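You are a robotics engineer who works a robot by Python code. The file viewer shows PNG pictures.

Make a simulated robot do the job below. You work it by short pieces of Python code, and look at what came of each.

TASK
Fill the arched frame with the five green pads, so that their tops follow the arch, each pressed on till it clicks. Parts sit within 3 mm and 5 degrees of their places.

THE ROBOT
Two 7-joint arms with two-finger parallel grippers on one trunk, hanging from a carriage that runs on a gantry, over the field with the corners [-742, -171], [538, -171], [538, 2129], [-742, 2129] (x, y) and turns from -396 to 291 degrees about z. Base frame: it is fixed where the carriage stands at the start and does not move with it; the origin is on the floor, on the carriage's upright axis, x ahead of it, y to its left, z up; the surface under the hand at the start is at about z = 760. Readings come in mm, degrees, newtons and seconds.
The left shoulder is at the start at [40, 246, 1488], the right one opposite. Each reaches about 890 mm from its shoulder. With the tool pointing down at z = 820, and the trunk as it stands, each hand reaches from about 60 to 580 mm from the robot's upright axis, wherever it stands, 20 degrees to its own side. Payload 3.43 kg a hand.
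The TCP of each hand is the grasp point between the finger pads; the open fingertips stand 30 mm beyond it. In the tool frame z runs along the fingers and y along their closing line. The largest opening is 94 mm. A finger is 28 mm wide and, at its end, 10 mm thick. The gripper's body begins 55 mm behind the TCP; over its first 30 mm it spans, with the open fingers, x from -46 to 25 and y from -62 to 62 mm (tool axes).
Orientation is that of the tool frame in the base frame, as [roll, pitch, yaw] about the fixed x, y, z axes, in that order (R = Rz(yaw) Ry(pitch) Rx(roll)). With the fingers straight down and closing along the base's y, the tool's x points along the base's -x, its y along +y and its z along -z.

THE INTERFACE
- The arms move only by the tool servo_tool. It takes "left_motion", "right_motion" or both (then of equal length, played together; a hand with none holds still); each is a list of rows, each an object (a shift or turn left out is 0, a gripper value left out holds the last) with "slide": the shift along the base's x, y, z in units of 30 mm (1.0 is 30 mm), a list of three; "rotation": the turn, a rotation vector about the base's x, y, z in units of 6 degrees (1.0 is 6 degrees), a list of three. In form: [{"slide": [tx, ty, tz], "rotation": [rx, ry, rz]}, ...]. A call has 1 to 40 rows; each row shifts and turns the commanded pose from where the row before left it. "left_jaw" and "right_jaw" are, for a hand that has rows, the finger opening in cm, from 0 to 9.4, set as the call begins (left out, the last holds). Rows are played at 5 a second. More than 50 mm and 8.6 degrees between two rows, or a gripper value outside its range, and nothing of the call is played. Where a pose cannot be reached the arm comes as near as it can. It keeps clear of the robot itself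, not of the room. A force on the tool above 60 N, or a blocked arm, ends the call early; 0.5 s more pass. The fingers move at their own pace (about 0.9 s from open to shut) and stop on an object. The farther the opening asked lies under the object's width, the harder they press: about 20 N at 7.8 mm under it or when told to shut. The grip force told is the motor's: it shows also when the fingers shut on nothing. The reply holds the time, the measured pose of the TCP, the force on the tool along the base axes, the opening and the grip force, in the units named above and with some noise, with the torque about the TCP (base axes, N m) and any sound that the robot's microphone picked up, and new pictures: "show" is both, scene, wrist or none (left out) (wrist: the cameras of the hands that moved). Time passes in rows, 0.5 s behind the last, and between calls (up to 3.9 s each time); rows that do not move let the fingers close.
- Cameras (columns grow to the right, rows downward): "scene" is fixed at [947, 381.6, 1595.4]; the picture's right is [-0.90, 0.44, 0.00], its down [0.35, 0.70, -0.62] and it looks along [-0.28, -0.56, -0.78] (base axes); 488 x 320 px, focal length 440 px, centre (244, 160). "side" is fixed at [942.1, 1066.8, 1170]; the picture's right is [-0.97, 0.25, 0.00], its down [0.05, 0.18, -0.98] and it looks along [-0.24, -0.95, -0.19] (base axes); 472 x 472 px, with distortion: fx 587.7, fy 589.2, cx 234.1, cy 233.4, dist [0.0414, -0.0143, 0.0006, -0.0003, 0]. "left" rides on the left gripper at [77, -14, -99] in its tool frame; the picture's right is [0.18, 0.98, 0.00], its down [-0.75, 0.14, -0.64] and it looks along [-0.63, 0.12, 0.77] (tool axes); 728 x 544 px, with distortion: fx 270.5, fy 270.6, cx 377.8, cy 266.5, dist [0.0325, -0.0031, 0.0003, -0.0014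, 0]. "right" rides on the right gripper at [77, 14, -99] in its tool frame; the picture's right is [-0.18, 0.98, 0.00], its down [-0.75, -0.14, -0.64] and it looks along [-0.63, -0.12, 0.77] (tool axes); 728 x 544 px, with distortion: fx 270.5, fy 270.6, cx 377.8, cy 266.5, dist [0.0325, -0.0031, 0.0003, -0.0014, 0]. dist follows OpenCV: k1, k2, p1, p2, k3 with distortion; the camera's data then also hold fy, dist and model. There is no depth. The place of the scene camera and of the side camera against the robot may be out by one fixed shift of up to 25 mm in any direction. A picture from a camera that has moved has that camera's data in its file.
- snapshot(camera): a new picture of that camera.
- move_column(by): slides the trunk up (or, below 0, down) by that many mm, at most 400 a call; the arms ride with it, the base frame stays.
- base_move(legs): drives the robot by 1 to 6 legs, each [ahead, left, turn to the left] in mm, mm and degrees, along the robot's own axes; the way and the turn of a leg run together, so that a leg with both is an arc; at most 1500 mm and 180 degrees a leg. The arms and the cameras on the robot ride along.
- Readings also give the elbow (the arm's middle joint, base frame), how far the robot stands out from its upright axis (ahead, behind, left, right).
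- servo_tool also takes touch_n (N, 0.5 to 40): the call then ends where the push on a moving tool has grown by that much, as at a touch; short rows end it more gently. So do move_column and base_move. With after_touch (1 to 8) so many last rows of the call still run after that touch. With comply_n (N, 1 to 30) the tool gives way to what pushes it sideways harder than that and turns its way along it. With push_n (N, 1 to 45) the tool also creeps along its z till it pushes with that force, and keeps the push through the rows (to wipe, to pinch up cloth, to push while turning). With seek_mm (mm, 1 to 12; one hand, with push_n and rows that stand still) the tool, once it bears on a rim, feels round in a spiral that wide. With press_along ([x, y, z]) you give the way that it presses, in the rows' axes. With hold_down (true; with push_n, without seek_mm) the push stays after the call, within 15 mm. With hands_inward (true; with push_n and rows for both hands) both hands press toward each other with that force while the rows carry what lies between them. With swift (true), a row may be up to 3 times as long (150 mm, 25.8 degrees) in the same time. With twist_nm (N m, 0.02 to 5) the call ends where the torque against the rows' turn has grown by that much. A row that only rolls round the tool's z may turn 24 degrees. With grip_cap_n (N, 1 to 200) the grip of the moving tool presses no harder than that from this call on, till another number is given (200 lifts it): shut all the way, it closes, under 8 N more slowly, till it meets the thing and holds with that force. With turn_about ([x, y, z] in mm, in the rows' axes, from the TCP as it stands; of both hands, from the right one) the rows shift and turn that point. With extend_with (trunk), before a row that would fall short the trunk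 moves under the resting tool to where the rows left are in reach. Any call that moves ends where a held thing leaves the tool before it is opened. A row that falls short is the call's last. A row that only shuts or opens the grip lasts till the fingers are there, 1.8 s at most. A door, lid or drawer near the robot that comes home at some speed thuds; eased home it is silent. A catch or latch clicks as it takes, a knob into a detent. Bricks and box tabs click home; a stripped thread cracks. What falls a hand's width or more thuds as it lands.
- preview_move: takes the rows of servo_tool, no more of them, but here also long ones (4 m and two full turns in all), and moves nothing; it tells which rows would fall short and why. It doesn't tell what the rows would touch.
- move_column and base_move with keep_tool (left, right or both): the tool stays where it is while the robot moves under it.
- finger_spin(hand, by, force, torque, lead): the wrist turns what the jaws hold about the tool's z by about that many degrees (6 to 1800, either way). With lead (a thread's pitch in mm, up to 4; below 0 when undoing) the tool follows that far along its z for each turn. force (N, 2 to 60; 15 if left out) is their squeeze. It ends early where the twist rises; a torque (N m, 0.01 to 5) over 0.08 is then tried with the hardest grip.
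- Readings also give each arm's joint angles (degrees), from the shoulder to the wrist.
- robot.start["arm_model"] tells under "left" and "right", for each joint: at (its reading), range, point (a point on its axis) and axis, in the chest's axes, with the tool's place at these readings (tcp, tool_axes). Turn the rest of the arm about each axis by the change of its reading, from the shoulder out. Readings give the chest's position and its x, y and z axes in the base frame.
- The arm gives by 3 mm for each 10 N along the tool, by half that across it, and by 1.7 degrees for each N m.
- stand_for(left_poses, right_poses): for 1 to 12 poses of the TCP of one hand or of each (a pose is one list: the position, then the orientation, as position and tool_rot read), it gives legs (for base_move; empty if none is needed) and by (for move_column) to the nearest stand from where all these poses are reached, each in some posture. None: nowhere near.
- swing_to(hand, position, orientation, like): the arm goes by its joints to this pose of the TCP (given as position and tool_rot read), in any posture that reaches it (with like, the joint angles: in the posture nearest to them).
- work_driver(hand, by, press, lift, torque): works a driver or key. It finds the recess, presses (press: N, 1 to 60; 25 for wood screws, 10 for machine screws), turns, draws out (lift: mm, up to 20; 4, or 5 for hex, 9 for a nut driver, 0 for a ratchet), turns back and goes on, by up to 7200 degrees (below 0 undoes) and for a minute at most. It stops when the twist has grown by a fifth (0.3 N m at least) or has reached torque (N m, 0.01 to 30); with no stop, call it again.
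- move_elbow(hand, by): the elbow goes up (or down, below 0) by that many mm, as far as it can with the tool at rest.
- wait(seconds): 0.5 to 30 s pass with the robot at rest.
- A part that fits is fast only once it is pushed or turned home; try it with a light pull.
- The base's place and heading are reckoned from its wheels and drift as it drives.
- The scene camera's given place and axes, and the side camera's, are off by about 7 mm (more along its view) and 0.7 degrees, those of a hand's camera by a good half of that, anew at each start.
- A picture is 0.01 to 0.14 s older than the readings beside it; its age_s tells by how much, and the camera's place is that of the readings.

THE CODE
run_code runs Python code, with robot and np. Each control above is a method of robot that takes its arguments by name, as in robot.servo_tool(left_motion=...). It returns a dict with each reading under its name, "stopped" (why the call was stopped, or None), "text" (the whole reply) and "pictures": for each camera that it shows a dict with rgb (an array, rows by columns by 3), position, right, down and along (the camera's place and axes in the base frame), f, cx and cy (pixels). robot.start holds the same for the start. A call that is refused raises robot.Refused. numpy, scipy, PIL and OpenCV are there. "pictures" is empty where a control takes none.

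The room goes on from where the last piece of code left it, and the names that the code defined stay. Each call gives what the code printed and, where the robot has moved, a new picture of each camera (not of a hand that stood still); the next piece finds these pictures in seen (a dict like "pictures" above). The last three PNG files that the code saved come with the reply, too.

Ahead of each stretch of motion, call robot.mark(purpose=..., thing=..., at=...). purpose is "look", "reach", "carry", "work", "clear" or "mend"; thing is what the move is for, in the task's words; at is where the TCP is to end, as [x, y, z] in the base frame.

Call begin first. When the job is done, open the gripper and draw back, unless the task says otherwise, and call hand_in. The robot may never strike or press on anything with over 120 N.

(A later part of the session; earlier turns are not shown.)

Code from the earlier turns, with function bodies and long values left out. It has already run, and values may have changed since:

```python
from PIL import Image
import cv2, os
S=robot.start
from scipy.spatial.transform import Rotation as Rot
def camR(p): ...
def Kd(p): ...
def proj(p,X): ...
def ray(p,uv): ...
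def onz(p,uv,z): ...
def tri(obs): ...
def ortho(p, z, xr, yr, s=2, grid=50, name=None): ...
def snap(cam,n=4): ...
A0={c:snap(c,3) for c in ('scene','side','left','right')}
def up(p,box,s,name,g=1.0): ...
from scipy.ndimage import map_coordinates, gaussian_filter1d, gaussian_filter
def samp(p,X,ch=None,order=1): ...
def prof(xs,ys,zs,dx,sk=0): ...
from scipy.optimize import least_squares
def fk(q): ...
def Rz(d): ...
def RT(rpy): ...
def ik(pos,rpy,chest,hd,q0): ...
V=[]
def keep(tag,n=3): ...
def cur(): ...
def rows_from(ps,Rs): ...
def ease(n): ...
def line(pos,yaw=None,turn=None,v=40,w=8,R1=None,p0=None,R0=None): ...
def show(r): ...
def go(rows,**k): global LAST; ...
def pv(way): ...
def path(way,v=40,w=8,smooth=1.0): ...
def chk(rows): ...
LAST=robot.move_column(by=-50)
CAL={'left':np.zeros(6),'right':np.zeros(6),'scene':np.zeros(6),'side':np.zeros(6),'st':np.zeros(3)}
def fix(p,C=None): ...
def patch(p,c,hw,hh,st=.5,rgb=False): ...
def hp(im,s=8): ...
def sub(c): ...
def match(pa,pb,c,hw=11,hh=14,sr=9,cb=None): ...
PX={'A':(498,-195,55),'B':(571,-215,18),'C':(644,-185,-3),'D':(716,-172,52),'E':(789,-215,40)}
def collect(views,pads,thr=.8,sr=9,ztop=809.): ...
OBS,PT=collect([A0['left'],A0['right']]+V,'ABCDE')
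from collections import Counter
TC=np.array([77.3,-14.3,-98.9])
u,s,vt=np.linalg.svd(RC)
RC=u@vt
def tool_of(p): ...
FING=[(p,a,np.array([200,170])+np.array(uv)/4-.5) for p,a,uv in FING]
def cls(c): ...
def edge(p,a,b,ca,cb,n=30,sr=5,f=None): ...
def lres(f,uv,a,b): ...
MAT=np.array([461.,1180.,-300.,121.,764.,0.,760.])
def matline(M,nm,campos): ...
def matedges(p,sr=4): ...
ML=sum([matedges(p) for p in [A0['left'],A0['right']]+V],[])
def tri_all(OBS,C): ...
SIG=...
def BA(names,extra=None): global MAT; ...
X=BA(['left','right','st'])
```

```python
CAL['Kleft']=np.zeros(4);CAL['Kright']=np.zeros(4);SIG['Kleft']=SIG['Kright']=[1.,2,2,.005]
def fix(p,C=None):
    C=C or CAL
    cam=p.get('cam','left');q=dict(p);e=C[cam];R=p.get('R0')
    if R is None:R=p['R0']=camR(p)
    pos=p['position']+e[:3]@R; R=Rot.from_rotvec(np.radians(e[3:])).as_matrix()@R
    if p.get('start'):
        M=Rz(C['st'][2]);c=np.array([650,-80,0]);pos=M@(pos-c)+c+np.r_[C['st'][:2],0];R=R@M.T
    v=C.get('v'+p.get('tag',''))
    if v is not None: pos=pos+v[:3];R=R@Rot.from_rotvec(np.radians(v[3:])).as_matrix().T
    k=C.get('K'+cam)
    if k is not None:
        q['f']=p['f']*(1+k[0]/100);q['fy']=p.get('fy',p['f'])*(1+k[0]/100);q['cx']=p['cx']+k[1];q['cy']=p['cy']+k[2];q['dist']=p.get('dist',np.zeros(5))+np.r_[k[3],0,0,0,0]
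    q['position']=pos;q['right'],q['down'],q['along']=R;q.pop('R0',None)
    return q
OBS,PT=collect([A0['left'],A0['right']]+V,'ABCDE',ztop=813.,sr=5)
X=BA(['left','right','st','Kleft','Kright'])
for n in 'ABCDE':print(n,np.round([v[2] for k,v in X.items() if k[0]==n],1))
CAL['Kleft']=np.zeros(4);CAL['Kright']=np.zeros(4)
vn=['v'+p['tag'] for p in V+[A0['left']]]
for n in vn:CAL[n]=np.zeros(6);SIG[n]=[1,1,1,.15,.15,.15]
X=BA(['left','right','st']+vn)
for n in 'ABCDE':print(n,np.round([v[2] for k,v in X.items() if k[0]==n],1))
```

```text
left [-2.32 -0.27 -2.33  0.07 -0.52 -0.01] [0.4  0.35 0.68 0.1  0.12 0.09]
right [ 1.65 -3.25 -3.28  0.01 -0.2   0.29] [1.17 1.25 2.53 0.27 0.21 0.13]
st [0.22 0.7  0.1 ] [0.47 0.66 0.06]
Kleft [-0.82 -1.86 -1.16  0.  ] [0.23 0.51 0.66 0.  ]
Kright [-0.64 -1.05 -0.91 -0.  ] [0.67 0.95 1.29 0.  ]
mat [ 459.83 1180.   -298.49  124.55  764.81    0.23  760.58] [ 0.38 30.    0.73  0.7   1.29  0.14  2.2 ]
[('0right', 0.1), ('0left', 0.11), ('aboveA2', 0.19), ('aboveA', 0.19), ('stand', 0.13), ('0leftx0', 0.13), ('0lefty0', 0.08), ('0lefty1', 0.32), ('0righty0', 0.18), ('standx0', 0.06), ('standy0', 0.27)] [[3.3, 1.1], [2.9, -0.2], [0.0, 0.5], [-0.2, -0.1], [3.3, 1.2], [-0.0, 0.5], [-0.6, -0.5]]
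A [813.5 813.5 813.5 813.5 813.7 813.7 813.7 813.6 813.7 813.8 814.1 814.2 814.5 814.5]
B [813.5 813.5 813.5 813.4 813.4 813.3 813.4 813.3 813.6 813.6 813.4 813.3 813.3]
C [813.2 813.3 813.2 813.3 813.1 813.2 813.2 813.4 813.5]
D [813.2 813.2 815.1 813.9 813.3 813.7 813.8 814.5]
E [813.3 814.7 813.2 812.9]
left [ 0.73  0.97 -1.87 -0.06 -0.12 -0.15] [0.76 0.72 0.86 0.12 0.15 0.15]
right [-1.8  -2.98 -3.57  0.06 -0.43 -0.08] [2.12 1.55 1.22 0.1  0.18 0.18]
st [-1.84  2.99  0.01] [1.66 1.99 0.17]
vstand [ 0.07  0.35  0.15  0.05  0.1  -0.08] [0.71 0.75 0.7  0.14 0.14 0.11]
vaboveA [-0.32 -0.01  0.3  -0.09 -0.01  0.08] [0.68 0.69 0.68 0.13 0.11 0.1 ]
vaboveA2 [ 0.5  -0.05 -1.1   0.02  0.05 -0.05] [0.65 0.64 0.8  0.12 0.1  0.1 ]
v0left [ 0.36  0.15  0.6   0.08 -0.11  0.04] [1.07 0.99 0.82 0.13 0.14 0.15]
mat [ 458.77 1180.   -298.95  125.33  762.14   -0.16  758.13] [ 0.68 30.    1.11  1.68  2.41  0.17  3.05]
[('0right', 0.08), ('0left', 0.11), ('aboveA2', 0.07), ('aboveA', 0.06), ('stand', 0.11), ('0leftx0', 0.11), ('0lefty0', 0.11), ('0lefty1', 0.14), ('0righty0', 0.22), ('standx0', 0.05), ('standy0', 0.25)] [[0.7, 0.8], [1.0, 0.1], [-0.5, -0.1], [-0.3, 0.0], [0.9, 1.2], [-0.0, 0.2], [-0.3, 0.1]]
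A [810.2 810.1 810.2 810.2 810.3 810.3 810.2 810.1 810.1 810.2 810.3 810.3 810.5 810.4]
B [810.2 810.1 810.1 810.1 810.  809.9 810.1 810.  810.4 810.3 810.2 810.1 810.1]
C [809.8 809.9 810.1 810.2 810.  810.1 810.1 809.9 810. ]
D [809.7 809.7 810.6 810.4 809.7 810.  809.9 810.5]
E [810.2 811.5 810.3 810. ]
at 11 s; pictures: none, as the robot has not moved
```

```python
print(seen['left']['position'],robot.snapshot(camera='left')['pictures']['left']['position'],V[-1]['position'])
print(np.abs(seen['left']['rgb'].astype(float)-V[-1]['rgb']).mean())
# tangent lines of the pads' long sides
def sideobs(p,n,sg,xc,y0,y1,z=795,hw=28.5,sr=4,other='rwk',zb=780):
    f=fix(p);c=f['position'];tn=sg*(xc+sg*hw-c[0])/(c[2]-z)   # >0: far side
    if tn<0:a=np.array([xc+sg*hw,0,zb+1.])
    else:
        th=np.arctan(tn);a=np.array([xc+sg*(hw-14+14*np.cos(th)),0,zb+16+14*np.sin(th)])
    e=edge(p,a+[0,y0,0],a+[0,y1,0],'g',other,n=60,sr=sr,f=f)
    if len(e)<5:return None
    X=onz(f,e,z);k=np.abs(X[:,0]-np.median(X[:,0]))<1.5
    X=X[k]
    if len(X)<4:return None
    return tn,np.median(X[:,0]),np.degrees(-np.polyfit(X[:,1],X[:,0],1)[0]),len(X),X[:,1].mean(),e[k]
for n in 'ABCDE':
    x,y0,y1=PX[n]
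    for sg in(-1,1):
        o=[(sideobs(p,n,sg,x,y0+20,y1-15),p['tag']) for p in [A0['left'],A0['right']]+V]
        o=sorted([(round(a[0],2),round(a[1],1),round(a[2],2),a[3],round(a[4]),t) for a,t in o if a])
        print(n,sg,[tuple(float(v) if not isinstance(v,str) else v for v in q) for q in o])
```

```text
[ 511.4 -140.8 1003.4] [ 511.4 -140.8 1003.4] [ 511.4 -140.8 1003.4]
1.2496498599439776
A -1 [(-0.12, 465.7, -0.12, 56.0, -56.0, '0left'), (-0.01, 467.0, -0.08, 19.0, -146.0, '0right'), (0.16, 466.9, -0.45, 54.0, -55.0, 'aboveA'), (0.2, 466.9, -0.46, 49.0, -49.0, 'aboveA2')]
A 1 [(-0.33, 527.3, -0.59, 6.0, -164.0, 'stand'), (0.06, 524.2, -0.31, 51.0, -51.0, 'aboveA'), (0.07, 524.3, -0.31, 40.0, -30.0, 'aboveA2'), (0.19, 524.5, -0.19, 60.0, -67.0, '0right'), (0.29, 524.5, -0.18, 60.0, -69.0, '0left')]
B -1 [(-0.34, 538.0, -0.21, 50.0, -94.0, '0left'), (-0.23, 539.4, -0.2, 49.0, -108.0, '0right'), (-0.15, 540.3, -0.34, 31.0, -91.0, 'aboveA2'), (-0.12, 540.6, -0.31, 44.0, -74.0, 'aboveA'), (0.28, 540.6, -0.4, 15.0, -172.0, 'stand')]
B 1 [(-0.12, 599.5, -0.34, 18.0, -166.0, 'stand'), (0.34, 599.6, -0.23, 43.0, -66.0, 'aboveA'), (0.41, 600.2, -0.14, 60.0, -94.0, '0right'), (0.42, 600.3, -0.27, 42.0, -64.0, 'aboveA2'), (0.51, 600.8, -0.26, 60.0, -100.0, '0left')]
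C -1 [(-0.55, 610.3, -0.2, 55.0, -80.0, '0left'), (-0.5, 611.1, -0.43, 35.0, -80.0, 'aboveA2'), (-0.45, 611.6, -0.21, 55.0, -95.0, '0right'), (-0.4, 612.1, -0.4, 47.0, -79.0, 'aboveA'), (0.07, 616.0, 0.65, 12.0, -149.0, 'stand')]
C 1 [(0.1, 673.1, -0.4, 17.0, -145.0, 'stand'), (0.62, 676.7, -0.24, 40.0, -67.0, 'aboveA'), (0.63, 677.0, -0.11, 34.0, -73.0, '0right'), (0.72, 677.2, -0.3, 32.0, -128.0, '0left'), (0.77, 678.1, -0.26, 36.0, -61.0, 'aboveA2')]
D -1 [(-0.84, 678.1, -0.15, 36.0, -55.0, 'aboveA2'), (-0.76, 677.3, -0.33, 16.0, -110.0, '0left'), (-0.68, 676.7, -0.1, 36.0, -58.0, 'aboveA'), (-0.67, 677.1, -0.03, 28.0, -58.0, '0right'), (-0.14, 689.2, 0.15, 10.0, -138.0, 'stand')]
D 1 [(0.31, 748.4, -0.19, 13.0, -133.0, 'stand'), (0.84, 753.6, 1.01, 10.0, 29.0, '0right'), (0.9, 753.8, 0.02, 29.0, -6.0, 'aboveA'), (1.11, 756.3, 0.4, 6.0, 33.0, 'aboveA2')]
E -1 [(-0.98, 753.3, -7.26, 4.0, -172.0, '0left'), (-0.89, 754.8, 0.42, 9.0, -140.0, '0right')]
E 1 [(0.53, 824.4, -0.15, 12.0, -176.0, 'stand'), (1.06, 829.8, 0.14, 21.0, -148.0, '0right'), (1.15, 830.2, 0.01, 10.0, -114.0, '0left')]
at 11 s; pictures: none, as the robot has not moved
```

```python
PROF=np.array([(-25,0),(-13,0),(-7,1.8),(-5,2.7),(-2.5,8),(0,16)],float)  # (z - top, inset)
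def tangent(f,a,b,nrm,ztop):
    # silhouette line of a pad's straight border a-b (2d), outward normal nrm
    c=f['position'];d=(np.array(a)-c[:2])@nrm
    k=np.argmax((d-PROF[:,1])/(c[2]-ztop-PROF[:,0]))
    return [np.r_[np.array(q)-nrm*PROF[k,1],ztop+PROF[k,0]] for q in(a,b)],d/(c[2]-ztop+15)
def border(p,a,b,nrm,ztop=810.1,sr=5,other='rwky',n=40,f=None):
    f=f or fix(p);nrm=np.array(nrm,float);(A,B),tn=tangent(f,a,b,nrm,ztop)
    e=edge(p,A,B,'g',other,n=n,sr=sr,f=f)
    if len(e)<8:return None
    X=onz(f,e,A[2]);o=(X[:,:2]-A[:2])@nrm;t=(B-A)[:2]/np.linalg.norm(B-A);s=(X[:,:2]-(A+B)[:2]/2)@t
    from scipy.stats import theilslopes
    sl=theilslopes(o,s)[0];r=o-sl*s
    return dict(tag=p.get('tag'),tn=round(float(tn),2),off=round(float(np.median(r)),1),deg=round(float(np.degrees(sl)),2),n=len(e),sd=round(float(np.median(np.abs(r-np.median(r)))),2))
PAD={'A':dict(x=495.6,yf=-196,s=-1),'B':dict(x=570.,yf=20,s=1),'C':dict(x=644.5,yf=-3,s=1),'D':dict(x=719.,yf=-175,s=-1),'E':dict(x=793.4,yf=42,s=1)}
for n,d in PAD.items():
    print(n,d)
    for p in [A0['left'],A0['right']]+V:
        o=border(p,(d['x']-15,d['yf']),(d['x']+15,d['yf']),(0,d['s']))
        if o:print('   ',o,round(d['yf']+d['s']*o['off'],1))
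SL={'A':(62,-.23),'B':(-229,.42),'C':(-195,-.95),'D':(56,-.55),'E':(-220,.08)}
for n,d in PAD.items():
    y,m=SL[n];nr=-d['s']*np.array([-m,1])/np.hypot(m,1);print(n,'slant')
    for p in [A0['left'],A0['right']]+V:
        o=border(p,(d['x']-13,y-13*m),(d['x']+13,y+13*m),nr)
        if o:print('   ',o,round(y+o['off']/nr[1],1))
```

```text
A {'x': 495.6, 'yf': -196, 's': -1}
    {'tag': '0left', 'tn': 0.94, 'off': -1.7, 'deg': -0.18, 'n': 26, 'sd': 0.03} -194.3
    {'tag': '0right', 'tn': -0.09, 'off': -0.5, 'deg': -0.14, 'n': 40, 'sd': 0.05} -195.5
    {'tag': 'stand', 'tn': 0.14, 'off': -0.9, 'deg': 0.08, 'n': 40, 'sd': 0.05} -195.1
B {'x': 570.0, 'yf': 20, 's': 1}
    {'tag': '0left', 'tn': -0.31, 'off': -1.4, 'deg': -0.21, 'n': 40, 'sd': 0.05} 18.6
    {'tag': '0right', 'tn': 0.74, 'off': -2.1, 'deg': -0.1, 'n': 40, 'sd': 0.02} 17.9
C {'x': 644.5, 'yf': -3, 's': 1}
    {'tag': '0right', 'tn': 0.67, 'off': 0.5, 'deg': 0.01, 'n': 40, 'sd': 0.04} -2.5
    {'tag': 'aboveA', 'tn': 0.53, 'off': 0.6, 'deg': -0.02, 'n': 40, 'sd': 0.06} -2.4
    {'tag': 'aboveA2', 'tn': 0.66, 'off': 0.3, 'deg': -0.04, 'n': 40, 'sd': 0.08} -2.7
D {'x': 719.0, 'yf': -175, 's': -1}
    {'tag': '0left', 'tn': 0.88, 'off': -2.7, 'deg': -0.13, 'n': 40, 'sd': 0.06} -172.3
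    {'tag': '0right', 'tn': -0.15, 'off': -1.0, 'deg': 0.07, 'n': 40, 'sd': 0.02} -174.0
    {'tag': 'stand', 'tn': 0.08, 'off': -1.8, 'deg': 0.35, 'n': 40, 'sd': 0.06} -173.2
E {'x': 793.4, 'yf': 42, 's': 1}
    {'tag': '0left', 'tn': -0.24, 'off': 0.8, 'deg': 0.36, 'n': 40, 'sd': 0.03} 42.8
    {'tag': '0right', 'tn': 0.81, 'off': -0.2, 'deg': -0.83, 'n': 40, 'sd': 0.06} 41.8
    {'tag': 'aboveA', 'tn': 0.7, 'off': -0.1, 'deg': 0.18, 'n': 40, 'sd': 0.09} 41.9
    {'tag': 'aboveA2', 'tn': 0.88, 'off': -0.2, 'deg': 1.92, 'n': 8, 'sd': 0.05} 41.8
A slant
    {'tag': '0left', 'tn': -0.13, 'off': 1.5, 'deg': -1.28, 'n': 40, 'sd': 0.13} 63.5
    {'tag': 'aboveA', 'tn': 0.75, 'off': 0.6, 'deg': -0.53, 'n': 40, 'sd': 0.12} 62.6
    {'tag': 'aboveA2', 'tn': 0.93, 'off': 0.3, 'deg': -0.05, 'n': 40, 'sd': 0.12} 62.3
B slant
    {'tag': '0left', 'tn': 1.12, 'off': -2.4, 'deg': -0.58, 'n': 38, 'sd': 0.05} -226.4
    {'tag': '0right', 'tn': 0.13, 'off': -1.2, 'deg': -1.82, 'n': 40, 'sd': 0.06} -227.7
    {'tag': 'stand', 'tn': 0.14, 'off': -1.7, 'deg': -1.28, 'n': 40, 'sd': 0.07} -227.2
C slant
    {'tag': '0left', 'tn': 0.24, 'off': -2.3, 'deg': -0.76, 'n': 40, 'sd': 0.09} -191.8
    {'tag': 'stand', 'tn': 0.09, 'off': -2.2, 'deg': -0.61, 'n': 40, 'sd': 0.14} -192.0
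D slant
    {'tag': '0left', 'tn': 0.24, 'off': 4.8, 'deg': -2.58, 'n': 40, 'sd': 0.09} 61.5
    {'tag': '0right', 'tn': 1.12, 'off': 3.9, 'deg': -2.27, 'n': 40, 'sd': 0.04} 60.5
    {'tag': 'aboveA', 'tn': 1.05, 'off': 3.5, 'deg': -1.45, 'n': 40, 'sd': 0.08} 60.0
    {'tag': 'aboveA2', 'tn': 1.31, 'off': 4.1, 'deg': -1.95, 'n': 40, 'sd': 0.14} 60.7
E slant
    {'tag': '0left', 'tn': 1.09, 'off': -1.3, 'deg': -1.67, 'n': 40, 'sd': 0.07} -218.7
    {'tag': '0right', 'tn': 0.06, 'off': -0.7, 'deg': 1.32, 'n': 40, 'sd': 0.14} -219.3
    {'tag': 'stand', 'tn': 0.25, 'off': -0.5, 'deg': -0.97, 'n': 40, 'sd': 0.12} -219.5
at 11 s; pictures: none, as the robot has not moved
```

```python
def holes(p,guess,rad=4):
    g=p['rgb'].astype(float).mean(2);out=[]
    for u in guess:
        u=np.array(u,float)
        for it in range(3):
            j,i=np.round(u).astype(int);w=g[i-rad:i+rad+1,j-rad:j+rad+1]
            bg=np.median(np.r_[w[0],w[-1],w[:,0],w[:,-1]]);d=np.clip(bg*.88-w,0,None)
            yy,xx=np.mgrid[-rad:rad+1,-rad:rad+1];u=np.array([j+(d*xx).sum()/d.sum(),i+(d*yy).sum()/d.sum()])
        out.append(u)
    return np.array(out)
sc,sd_=A0['scene'],A0['side']
hs={'t1':(886,410),'t2':(732,430),'t3':(559,400),'t4':(401,409),'t5':(283,576),'b1':(974,600),'b2':(830,670),'b3':(681,741)}
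hs=dict(zip(hs,holes(sc,[np.array(v)/5+[-.5,159.5] for v in hs.values()])))
hd={'t1':(487,267),'t2':(363,264),'t3':(241,246),'t4':(122,241),'b1':(501,331),'b2':(367,344),'b3':(230,356),'b4':(90,370)}
hd=dict(zip(hd,holes(sd_,[np.array(v)/4+[-.5,249.5] for v in hd.values()],3)))
for k in hs:
    if k in hd:print(k,*tri([(sc,hs[k]),(sd_,hd[k])]))
# coarse scene pose from mat corners
cs={(0,0):(160+665/5-.5,90+53/5-.5),(0,1):(160+1175/5-.5,90+682/5-.5),(1,0):(43/5-.5,160+241/5-.5)}
for k,v in cs.items():print(k,onz(sc,v,763))
up(sd_,(0,280,180,380),8,'a.png',1.6)
up(V[0],(590,0,728,200),6,'b.png',2.2)
```

```text
t1 [881.19659163 -62.29886925 793.1008271 ] [array([-1. ,  0.4]), array([ 1.1, -0.2])]
t2 [939.8735043  -81.78487882 792.97748899] [array([-1. ,  0.4]), array([ 1.1, -0.1])]
t3 [ 998.94252298 -126.41767592  793.19291981] [array([-1. ,  0.4]), array([ 1.1, -0.1])]
t4 [1057.41436153 -150.95887436  792.57979763] [array([-0.8,  0.3]), array([ 0.9, -0. ])]
b1 [880.59360032  28.34447595 792.3880815 ] [array([-1.2,  0.6]), array([ 1.4, -0.2])]
b2 [939.39906834  29.83817742 792.59503807] [array([-1.3,  0.6]), array([ 1.5, -0.2])]
b3 [997.86192229  30.9531808  792.82778963] [array([-1.3,  0.6]), array([ 1.5, -0.1])]
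(0, 0) [[ 440.752511   -341.60815248  763.        ]]
(0, 1) [[440.94723514  94.65618128 763.        ]]
(1, 0) [[1183.16584412 -325.60019854  763.        ]]
at 11 s; pictures: a.png, b.png
```

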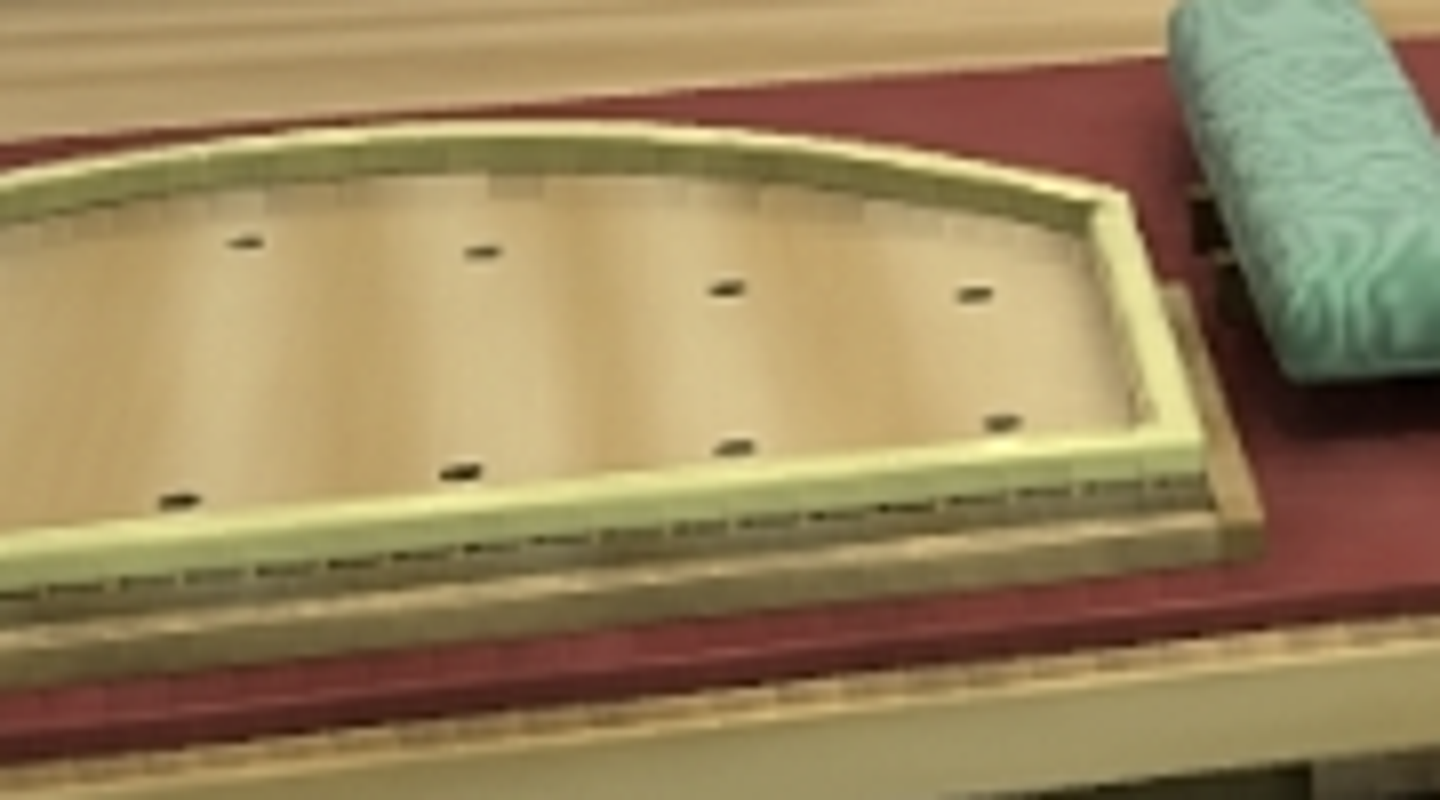

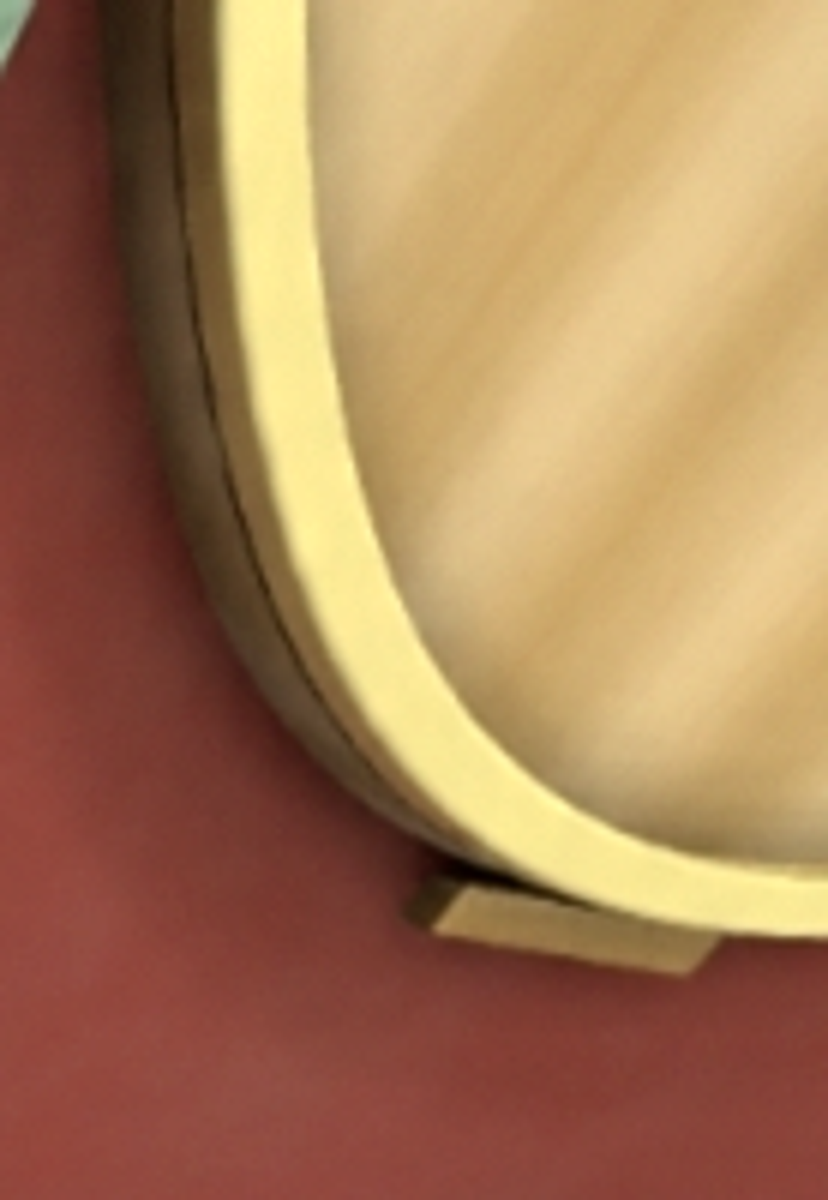

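```python
sc['R0']=camR(sc)
# coarse init from corners
def init(p,cam,pts):
    def f(e):
        C=dict(CAL);C[cam]=e;q=fix(p,C)
        return np.r_[np.concatenate([proj(q,np.array(X,float))-uv for X,uv in pts]),e/SIG[cam]]
    s=least_squares(f,np.zeros(6));CAL[cam]=s.x;print(cam,s.x.round(2),s.fun.round(1))
c10=onz(fix(V[0]),(702,231),762.5)[0];print(c10)
init(sc,'scene',[((458.2,-298.4,762.5),cs[0,0]),((459.3,125.8,760),cs[0,1]),(c10,cs[1,0])])
init(sd_,'side',[((459.3,125.8,762.5),np.array([130+1376/6-.5,260+452/6-.5]))]+[(onz(fix(sc),hs[k],778)[0],hd[k]) for k in hd])
MAT[1]=c10[0]
PX={'A':(495.6,-195,58),'B':(570,-220,18),'C':(644.5,-185,-3),'D':(719,-172,55),'E':(793.4,-218,42)}
OBS,PT=collect([A0['left'],A0['right'],sc]+V,'ABCDE',ztop=810.,sr=5,thr=.75)
OBS+=[(p,(k,),h[k]) for k in hd for p,h in((sc,hs),(sd_,hd))]
print(Counter(o[0]['tag'] for o in OBS))
ML=sum([matedges(p) for p in [A0['left'],A0['right'],sc,sd_]+V],[])
print([(p['tag'],nm,len(e)) for p,nm,e in ML])
def flat(C,M,X):
    z=np.array([v[2] for k,v in X.items() if k[0][0] in 'tb']);return (z-z.mean())/.3
X=BA(['left','right','st','scene','side']+vn,flat)
H={k[0]:v for k,v in X.items() if k[0][0] in 'tb'}
for k,v in H.items():print(k,v.round(1))
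zb=np.mean([v[2] for v in H.values()]);print(zb,onz(fix(sc),list(hs.values()),zb).round(1))
ortho(fix(sc),zb+12,(820,1180),(-220,120),3.5,name='a.png');
```

```text
[1181.51702505 -297.69666929  762.5       ]
scene [ 2.45 17.5   2.02  0.64 -0.19 -0.73] [-0.4  0.   0.2  0.4  0.2 -0.3  0.2  1.2  0.1  0.9 -0.3 -1. ]
Traceback (most recent call last):
  File "code18", line 11, in <module>
    init(sd_,'side',[((459.3,125.8,762.5),np.array([130+1376/6-.5,260+452/6-.5]))]+[(onz(fix(sc),hs[k],778)[0],hd[k]) for k in hd])
                                                                                                 ~~^^^
KeyError: 'b4'
at 11 s; pictures: none, as the robot has not moved
```

```python
hk=[k for k in hd if k in hs]
init(sd_,'side',[((459.3,125.8,762.5),np.array([130+1376/6-.5,260+452/6-.5]))]+[(onz(fix(sc),hs[k],778)[0],hd[k]) for k in hk])
MAT[1]=c10[0]
PX={'A':(495.6,-195,58),'B':(570,-220,18),'C':(644.5,-185,-3),'D':(719,-172,55),'E':(793.4,-218,42)}
OBS,PT=collect([A0['left'],A0['right'],sc]+V,'ABCDE',ztop=810.,sr=5,thr=.75)
OBS+=[(p,(k,),h[k]) for k in hk for p,h in((sc,hs),(sd_,hd))]
print(Counter(o[0]['tag'] for o in OBS))
ML=sum([matedges(p) for p in [A0['left'],A0['right'],sc,sd_]+V],[])
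print([(p['tag'],nm,len(e)) for p,nm,e in ML])
def flat(C,M,X):
    z=np.array([v[2] for k,v in X.items() if k[0][0] in 'tb']);return (z-z.mean())/.3
X=BA(['left','right','st','scene','side']+vn,flat)
H={k[0]:v for k,v in X.items() if k[0][0] in 'tb'}
for k,v in H.items():print(k,v.round(1))
print(np.median([v[2] for k,v in X.items() if k[0] in 'ABCDE']))
zb=np.mean([v[2] for v in H.values()]);print(zb,onz(fix(sc),list(hs.values()),zb).round(1))
ortho(fix(sc),zb+12,(820,1180),(-220,120),3.5,name='a.png');
```

```text
side [ -0.19  12.24 -12.17   0.31  -0.12   0.01] [ 0.  -0.1  0.1  0.2  0.   0.   0.2 -0.1 -0.  -0.4 -0.   0.1 -0.1  0.1 -0.2  0.2 -0.   0.8 -0.6  0.4 -0.2  0. ]
Counter({'0scene': 63, '0left': 42, '0right': 38, 'aboveA': 36, 'aboveA2': 30, 'stand': 13, '0side': 7})
[('0left', 'x0', 28), ('0left', 'y0', 27), ('0left', 'y1', 28), ('0right', 'x0', 15), ('0right', 'y0', 33), ('0scene', 'x0', 14), ('0scene', 'x1', 29), ('0scene', 'y0', 48), ('0scene', 'y1', 27), ('0side', 'x0', 10), ('0side', 'y0', 9), ('0side', 'y1', 41), ('stand', 'x0', 11), ('stand', 'y0', 49)]
left [ 0.51  1.   -1.97 -0.09 -0.18 -0.09] [0.72 0.69 0.85 0.12 0.14 0.14]
right [-1.54 -2.98 -3.42  0.07 -0.52 -0.03] [1.94 1.45 1.22 0.09 0.17 0.17]
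st [-1.66  2.52 -0.02] [1.64 1.86 0.17]
scene [ 3.04  9.81  2.68  1.08 -0.1  -0.76] [2.51 2.22 4.01 0.12 0.13 0.13]
side [ -0.63  11.62 -10.05   0.31  -0.11  -0.22] [4.94 2.55 6.9  0.1  0.23 0.08]
vstand [-0.03  0.31  0.17  0.05  0.05 -0.06] [0.7  0.73 0.67 0.13 0.11 0.1 ]
vaboveA [-0.38 -0.1   0.31 -0.07 -0.03  0.09] [0.67 0.68 0.65 0.12 0.1  0.1 ]
vaboveA2 [ 0.44  0.   -0.9  -0.    0.03 -0.04] [0.65 0.64 0.76 0.11 0.1  0.1 ]
v0left [ 0.36  0.12  0.45  0.07 -0.12  0.03] [1.07 0.98 0.72 0.12 0.13 0.14]
mat [ 459.31 1183.9  -298.43  124.74  763.12   -0.09  756.25] [0.64 3.37 0.98 1.52 2.08 0.16 2.2 ]
[('0right', 0.08), ('0left', 0.11), ('0scene', 0.07), ('aboveA2', 0.08), ('aboveA', 0.05), ('stand', 0.07), ('0side', 0.05), ('0leftx0', 0.11), ('0lefty0', 0.09), ('0lefty1', 0.15), ('0rightx0', 0.1), ('0righty0', 0.24), ('0scenex0', 0.08), ('0scenex1', 0.05), ('0sceney0', 0.09), ('0sceney1', 0.15), ('0sidex0', 0.08), ('0sidey0', 0.1), ('0sidey1', 0.09), ('standx0', 0.04), ('standy0', 0.26)] [[0.9, 0.7], [1.1, -0.0], [-0.6, -0.0], [-0.4, 0.0], [1.2, 1.0], [-0.0, 0.3], [-0.3, 0.1]]
t1 [886.  -42.4 780.5]
t2 [944.3 -62.8 780.3]
t3 [1002.9 -108.2  780.4]
t4 [1061.1 -133.8  779.8]
b1 [886.   47.6 780.1]
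b2 [944.6  48.1 780.3]
b3 [1003.    48.1  780.6]
810.7024397363386
780.2831829959787 [[ 885.9  -42.5  780.3]
 [ 944.3  -62.8  780.3]
 [1002.7 -108.3  780.3]
 [1061.1 -133.4  780.3]
 [1119.8  -83.3  780.3]
 [ 886.    47.7  780.3]
 [ 944.6   48.   780.3]
 [1003.2   48.   780.3]]
at 11 s; pictures: a.png
```

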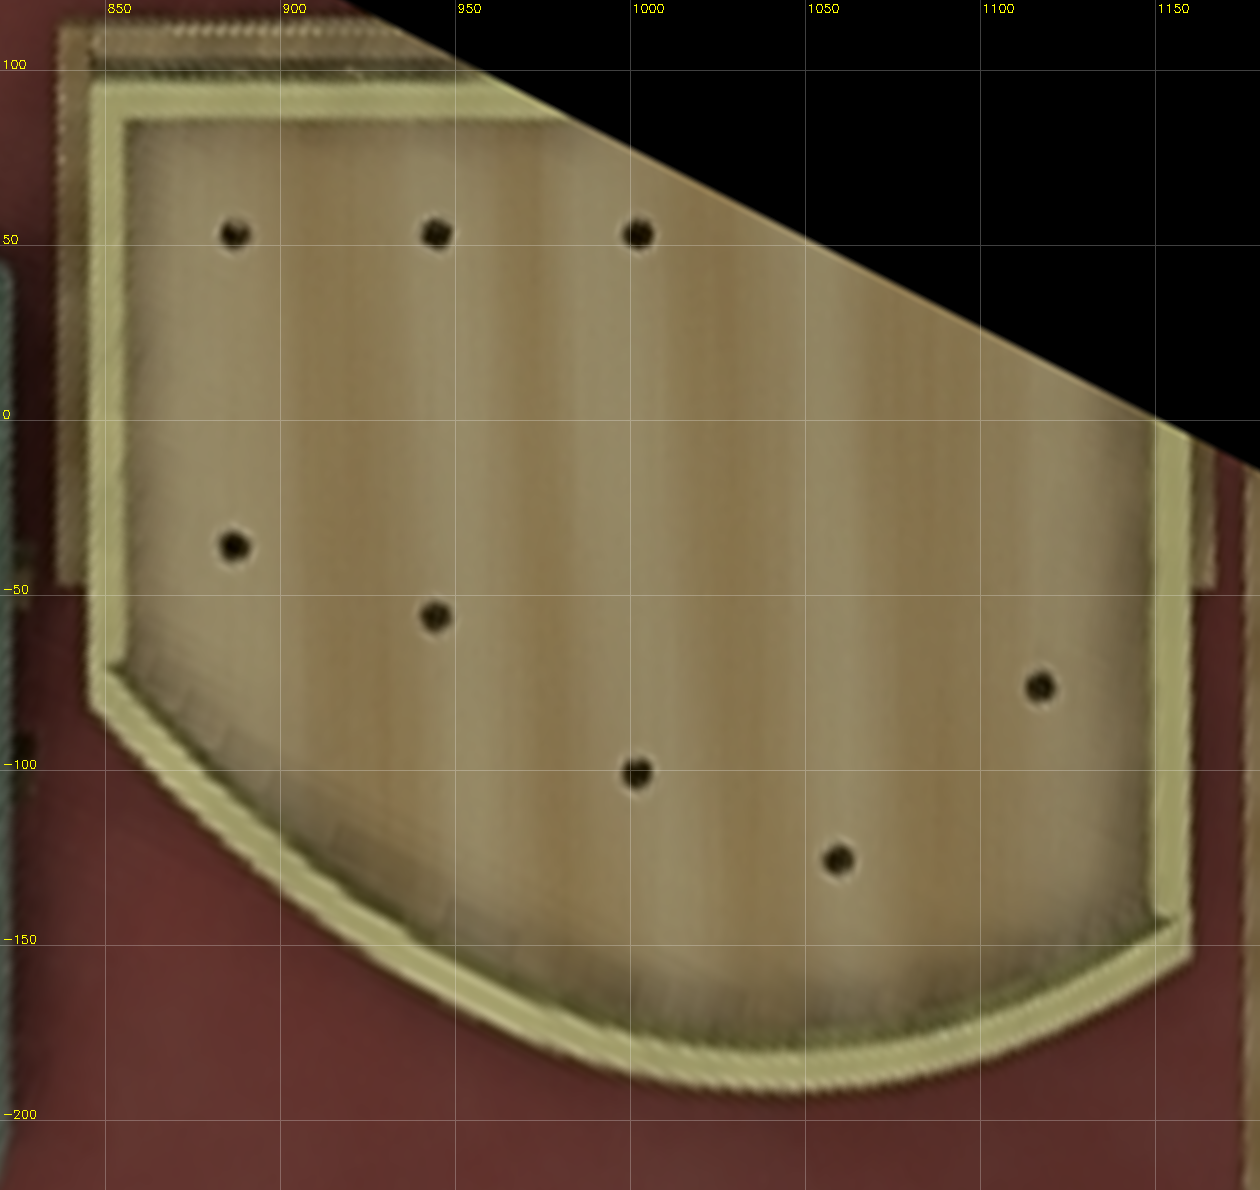

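```python
def truetool(p):
    t,R=tool_of(p);v=CAL.get('v'+p['tag'])
    if v is not None:
        M=Rot.from_rotvec(np.radians(v[3:])).as_matrix();R=M@R;t=p['position']+v[:3]-R@TC
    return t,R
def rpy(R):return Rot.from_matrix(R).as_euler('xyz',degrees=True).round(2)
for p in V:print(p['tag'],p['tcp'],tool_of(p)[0].round(1),truetool(p)[0].round(1),rpy(truetool(p)[1]))
CMD=[(truetool(V[2])[0]+V[2]['tcp']+truetool(V[1])[0]+V[1]['tcp']-[0,0,100])/4,RT([180,0,-89.95])]
print(CMD[0])
def cur():return CMD[0].copy(),CMD[1].copy()
LOG=[]
def go(rows,**k):
    global LAST
    LAST=robot.servo_tool(left_motion=rows,**k);show(LAST)
    for q in rows:
        CMD[0]=CMD[0]+30*np.array(q.get('slide',[0,0,0]));CMD[1]=Rot.from_rotvec(np.radians(6*np.array(q.get('rotation',[0,0,0]),float))).as_matrix()@CMD[1]
    print('  cmd',CMD[0].round(1),rpy(CMD[1]),'read-cmd',(LAST['left_position']-CMD[0]).round(1))
    LOG.append((CMD[0].copy(),LAST))
    if LAST['stopped']:CMD[0]=np.array(LAST['left_position'],float);CMD[1]=RT(LAST['left_tool_rot'])
    return LAST
def keep(tag,n=3):
    p=snap('left',n);p.update(tag=tag,tcp=np.array(LAST['left_position']),rot=np.array(LAST['left_tool_rot']),open=LAST['left_opening'],cam='left',start=False,cmd=cur());V.append(p)
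    t,R=tool_of(p);print('  cam-tool',t.round(1),rpy(R),'cam-cmd',(t-CMD[0]).round(1));return p
robot.mark(purpose="reach",thing="first green pad",at=[495.7,-66,820])
R1=RT([180,0,-90.2])
rows=line([495.7,-66,852],R1=R1,v=25)+line([495.7,-66,820],R1=R1,v=9,p0=[495.7,-66,852],R0=R1)
if chk(rows):
    go(rows);p=keep('atA')
```

```text
stand [ 651.9 -227.6 1033.5] [ 651.4 -226.8 1032.6] [ 651.3 -226.5 1032.7] [180.    -0.02  89.1 ]
aboveA [496.3 -64.2 954.1] [497.5 -63.4 953.6] [497.  -63.7 953.8] [-179.93   -0.15  -89.98]
aboveA2 [498.4 -64.4 903.4] [497.1 -63.7 904.4] [497.5 -63.7 903.5] [-179.95   -0.1   -89.93]
[497.30833825 -63.98383179 903.68971221]
time: 13.3; left_position: [494.9, -65.7, 820.2]; left_tool_rot: [-179.7, -0.1, -90.4]; left_ft_force: [0.3, 0.5, 0.6]; left_moment: [0.02, -0.02, -0.02]; left_opening: 65.0; left_gripper_force: 0.0; left_joint angles: [17.5, 2.1, -49.5, 68.4, -51.9, -71.7, -81.2]; left joints allow a turn about the tool's z of: [170.0, -170.0] | stopped: None
  cmd [495.7 -66.  820. ] [-180.     0.   -90.2] read-cmd [-0.8  0.3  0.2]
  cam-tool [495.5 -64.8 821.4] [-179.78   -0.09  -90.52] cam-cmd [-0.2  1.2  1.4]
at 13 s; pictures: scene, left, side
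```

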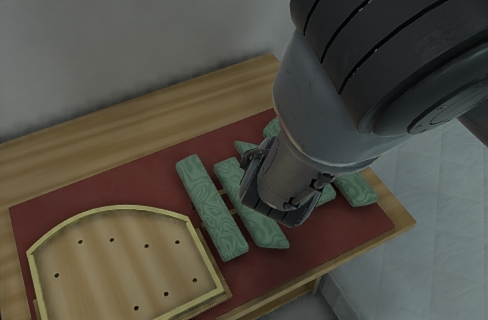

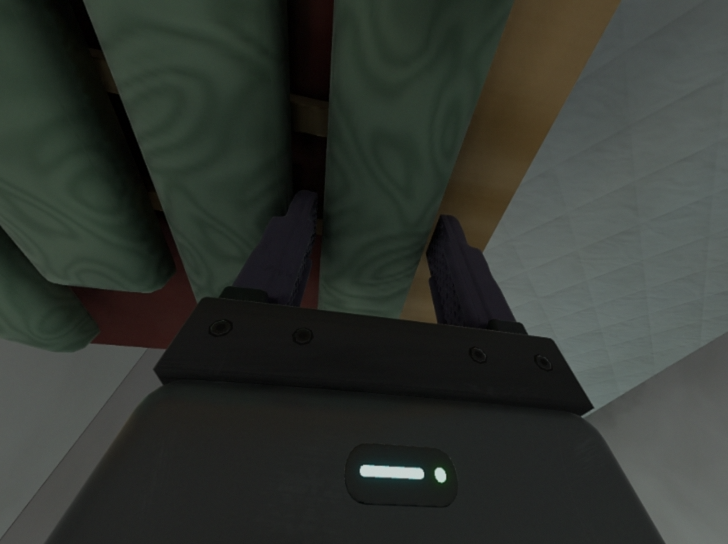

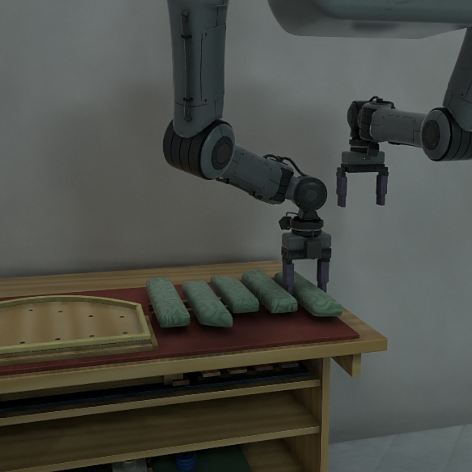

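```python
Z=lambda n:[{'slide':[0,0,0]} for _ in range(n)]
go(Z(2),left_jaw=0);p=keep('gripA')
```

```text
time: 14.7; left_position: [494.9, -66.0, 820.4]; left_tool_rot: [-179.8, -0.1, -90.4]; left_ft_force: [-0.6, -0.4, 0.4]; left_mean force: [-0.2, -0.2, 0.28]; left_moment: [0.02, 0.01, 0.02]; left_opening: 54.8; left_gripper_force: 19.8; left_joint angles: [17.5, 2.1, -49.4, 68.4, -52.0, -71.7, -81.2]; left joints allow a turn about the tool's z of: [170.0, -170.0] | stopped: None
  cmd [495.7 -66.  820. ] [-180.     0.   -90.2] read-cmd [-0.8  0.   0.4]
  cam-tool [495.4 -65.1 821.7] [-179.84   -0.08  -90.52] cam-cmd [-0.3  0.9  1.7]
at 15 s; pictures: scene, left, side
```

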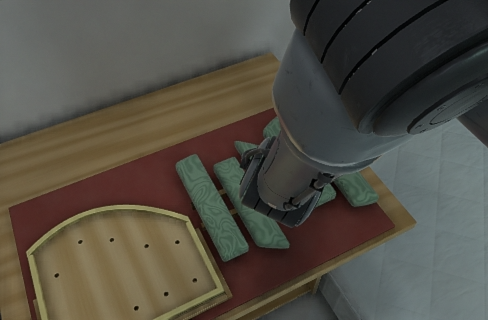

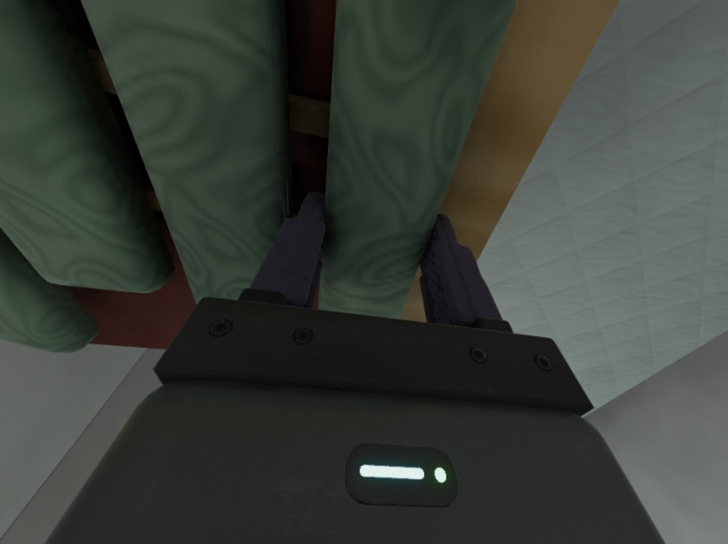

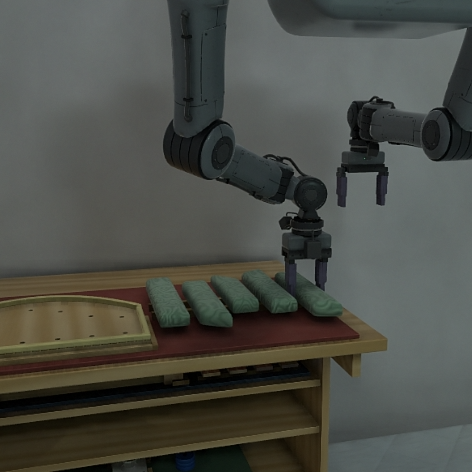

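```python
def yaw_of(R):
    y=np.degrees(np.arctan2(R[1,0],R[0,0]));return y
def path(way,v=40,w=8,smooth=1.0,start=None):
    a,Ra=start or cur(); y0=yaw_of(Ra)
    W=np.array([np.r_[a,y0]]+[np.array(q,float) for q in way])
    cost=lambda D:np.maximum(np.linalg.norm(D[:,:3],axis=1)/v,np.abs(D[:,3])/w)
    c=np.r_[0,np.cumsum(cost(np.diff(W,axis=0)))]
    t=np.arange(-5*smooth-.1,c[-1]+5*smooth+.1,.02)
    Q=np.stack([np.interp(t,c,W[:,k]) for k in range(4)],1)
    if smooth>0:Q=gaussian_filter1d(Q,smooth/.02,axis=0,mode='nearest')
    c=np.r_[0,np.cumsum(cost(np.diff(Q,axis=0))+1e-9)]
    n=1
    while np.diff(ease(n)).max()*c[-1]>1:n+=1
    s=ease(n);Q=np.stack([np.interp(s*c[-1],c,Q[:,k]) for k in range(4)],1)
    res=Rot.from_matrix(RT([180,0,y0]).T@Ra).as_rotvec()
    return rows_from(Q[:,:3],[RT([180,0,q[3]])@Rot.from_rotvec(res*(1-u)).as_matrix() for q,u in zip(Q,s)])
r1=path([(495.7,-66,885,-90.2),(740,-60,920,-5)],v=30,w=7,smooth=.6)
r2=path([(990,-5,900,90)],v=30,w=7,smooth=0,start=(np.array([740,-60,920.]),RT([180,0,-5])))
print(len(r1),len(r2))
if chk(r1+r2):
    robot.mark(purpose="carry",thing="first green pad, to the middle of the arched frame",at=[1003,-45.5,820])
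    go(r1);p=keep('midA');sA=snap('side',12);sA['cam']='side';sA['tag']='sA'
    u=proj(fix(sA),np.array([740,-60,880.])).astype(int);up(sA,(u[0]-85,u[1]-40,u[0]+85,u[1]+30),8,'a.png',1.7)
```

```text
16 16
time: 18.4; left_position: [740.9, -59.4, 919.5]; left_tool_rot: [179.9, 0.2, -5.3]; left_ft_force: [0.0, -1.0, -0.3]; left_moment: [0.0, -0.03, -0.05]; left_opening: 54.8; left_gripper_force: 19.8; left_joint angles: [-12.1, -9.2, 12.2, 109.2, -49.5, -98.0, -59.1]; left joints allow a turn about the tool's z of: [30.0, -310.0] | stopped: None
  cmd [740. -60. 920.] [180.   0.  -5.] read-cmd [ 0.9  0.6 -0.5]
  cam-tool [740.9 -59.8 920.4] [179.95   0.16  -5.25] cam-cmd [0.9 0.2 0.4]
at 18 s; pictures: scene, left, side, a.png
```

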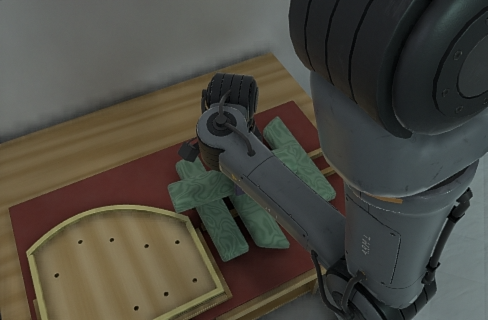

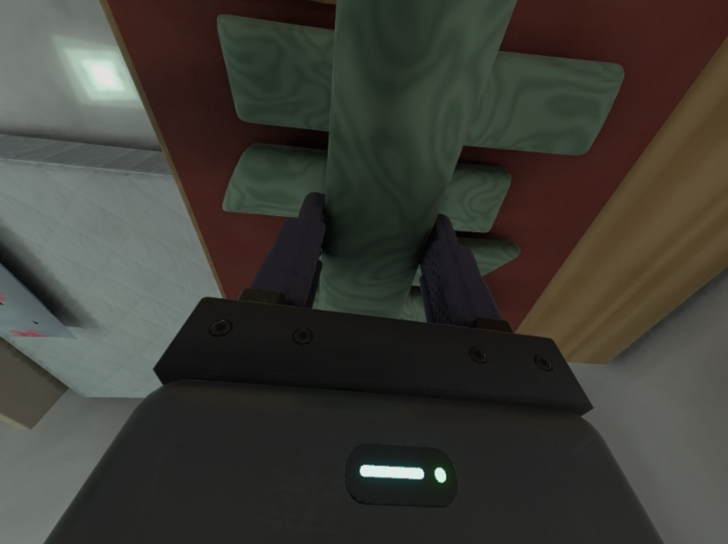

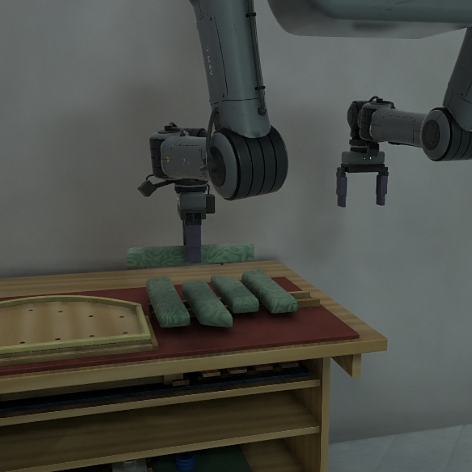

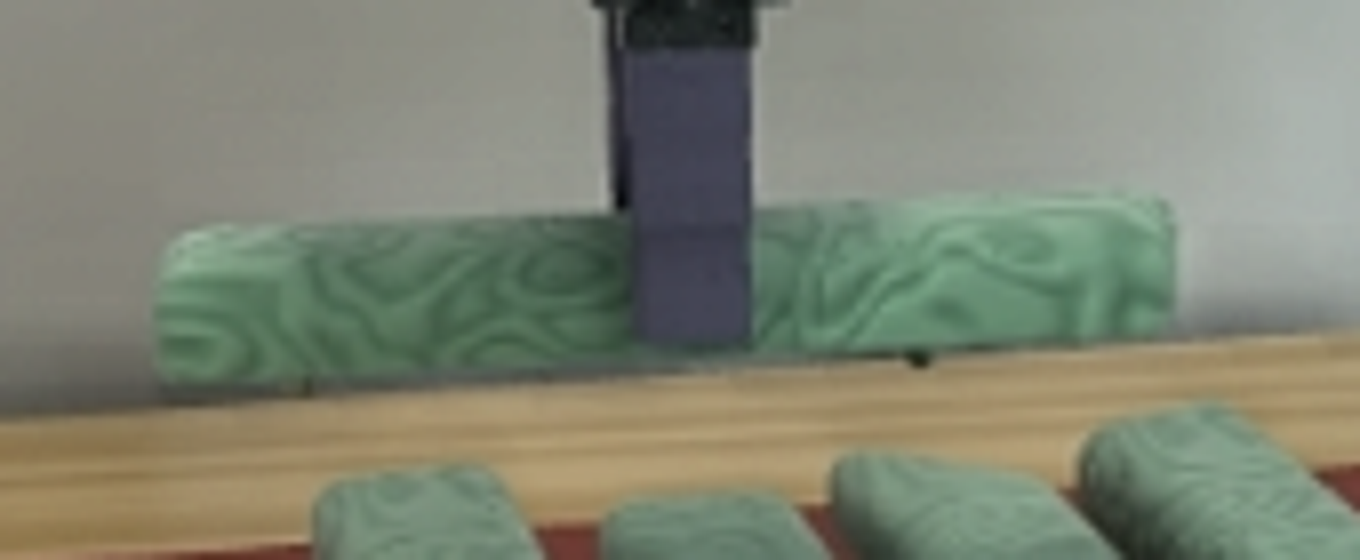

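```python
f=fix(sA);t,R=tool_of(V[-1])
def sideview(f,t,R,ty,name,s=5,g=1.7,xr=140):
    xs=np.arange(xr,-xr,-1/s);zs=np.arange(0,65,1/s);Xx,Zz=np.meshgrid(xs,zs)
    uv=proj(f,t+np.stack([Xx,np.full_like(Xx,ty),Zz],-1)@R.T).astype(np.float32)
    im=cv2.remap(np.clip(f['rgb']*g,0,255).astype(np.uint8),uv[...,0],uv[...,1],cv2.INTER_CUBIC)
    for x in range(-xr+10,xr,10):
        c=int((xr-x)*s);cv2.line(im,(c,im.shape[0]-12),(c,im.shape[0]),(255,255,0),1);cv2.putText(im,str(x),(c-12,im.shape[0]-14),0,.35,(0,0,255),1)
    for z in range(0,65,10):cv2.line(im,(0,z*s),(20,z*s),(255,255,0),1);cv2.putText(im,str(z),(2,z*s-2),0,.35,(0,0,255),1)
    return im
Image.fromarray(np.vstack([sideview(f,t,R,ty,None) for ty in(0,-27,-37)])).save('a.png')
def intool(f,uv,t,R,ty):
    r=ray(f,uv)[0]@R;o=(f['position']-t)@R;return o+r*(ty-o[1])/r[1]
o=np.array([u[0]-85,u[1]-40])-.5
for nm,q,ty in[('pin flat',(307,392),0),('pin arch',(918,366),0),('flat end',(153,350),24),('finger l',(633,345),-35),('finger r',(750,343),-35)]:print(nm,intool(f,o+np.array(q)/8,t,R,ty).round(1))
```

```text
pin flat [94.8  0.  51.5]
pin arch [-58.9   0.   52. ]
flat end [132.7  24.   44.8]
finger l [ 16.  -35.   34.6]
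finger r [-12.6 -35.   35.4]
at 18 s; pictures: a.png
```

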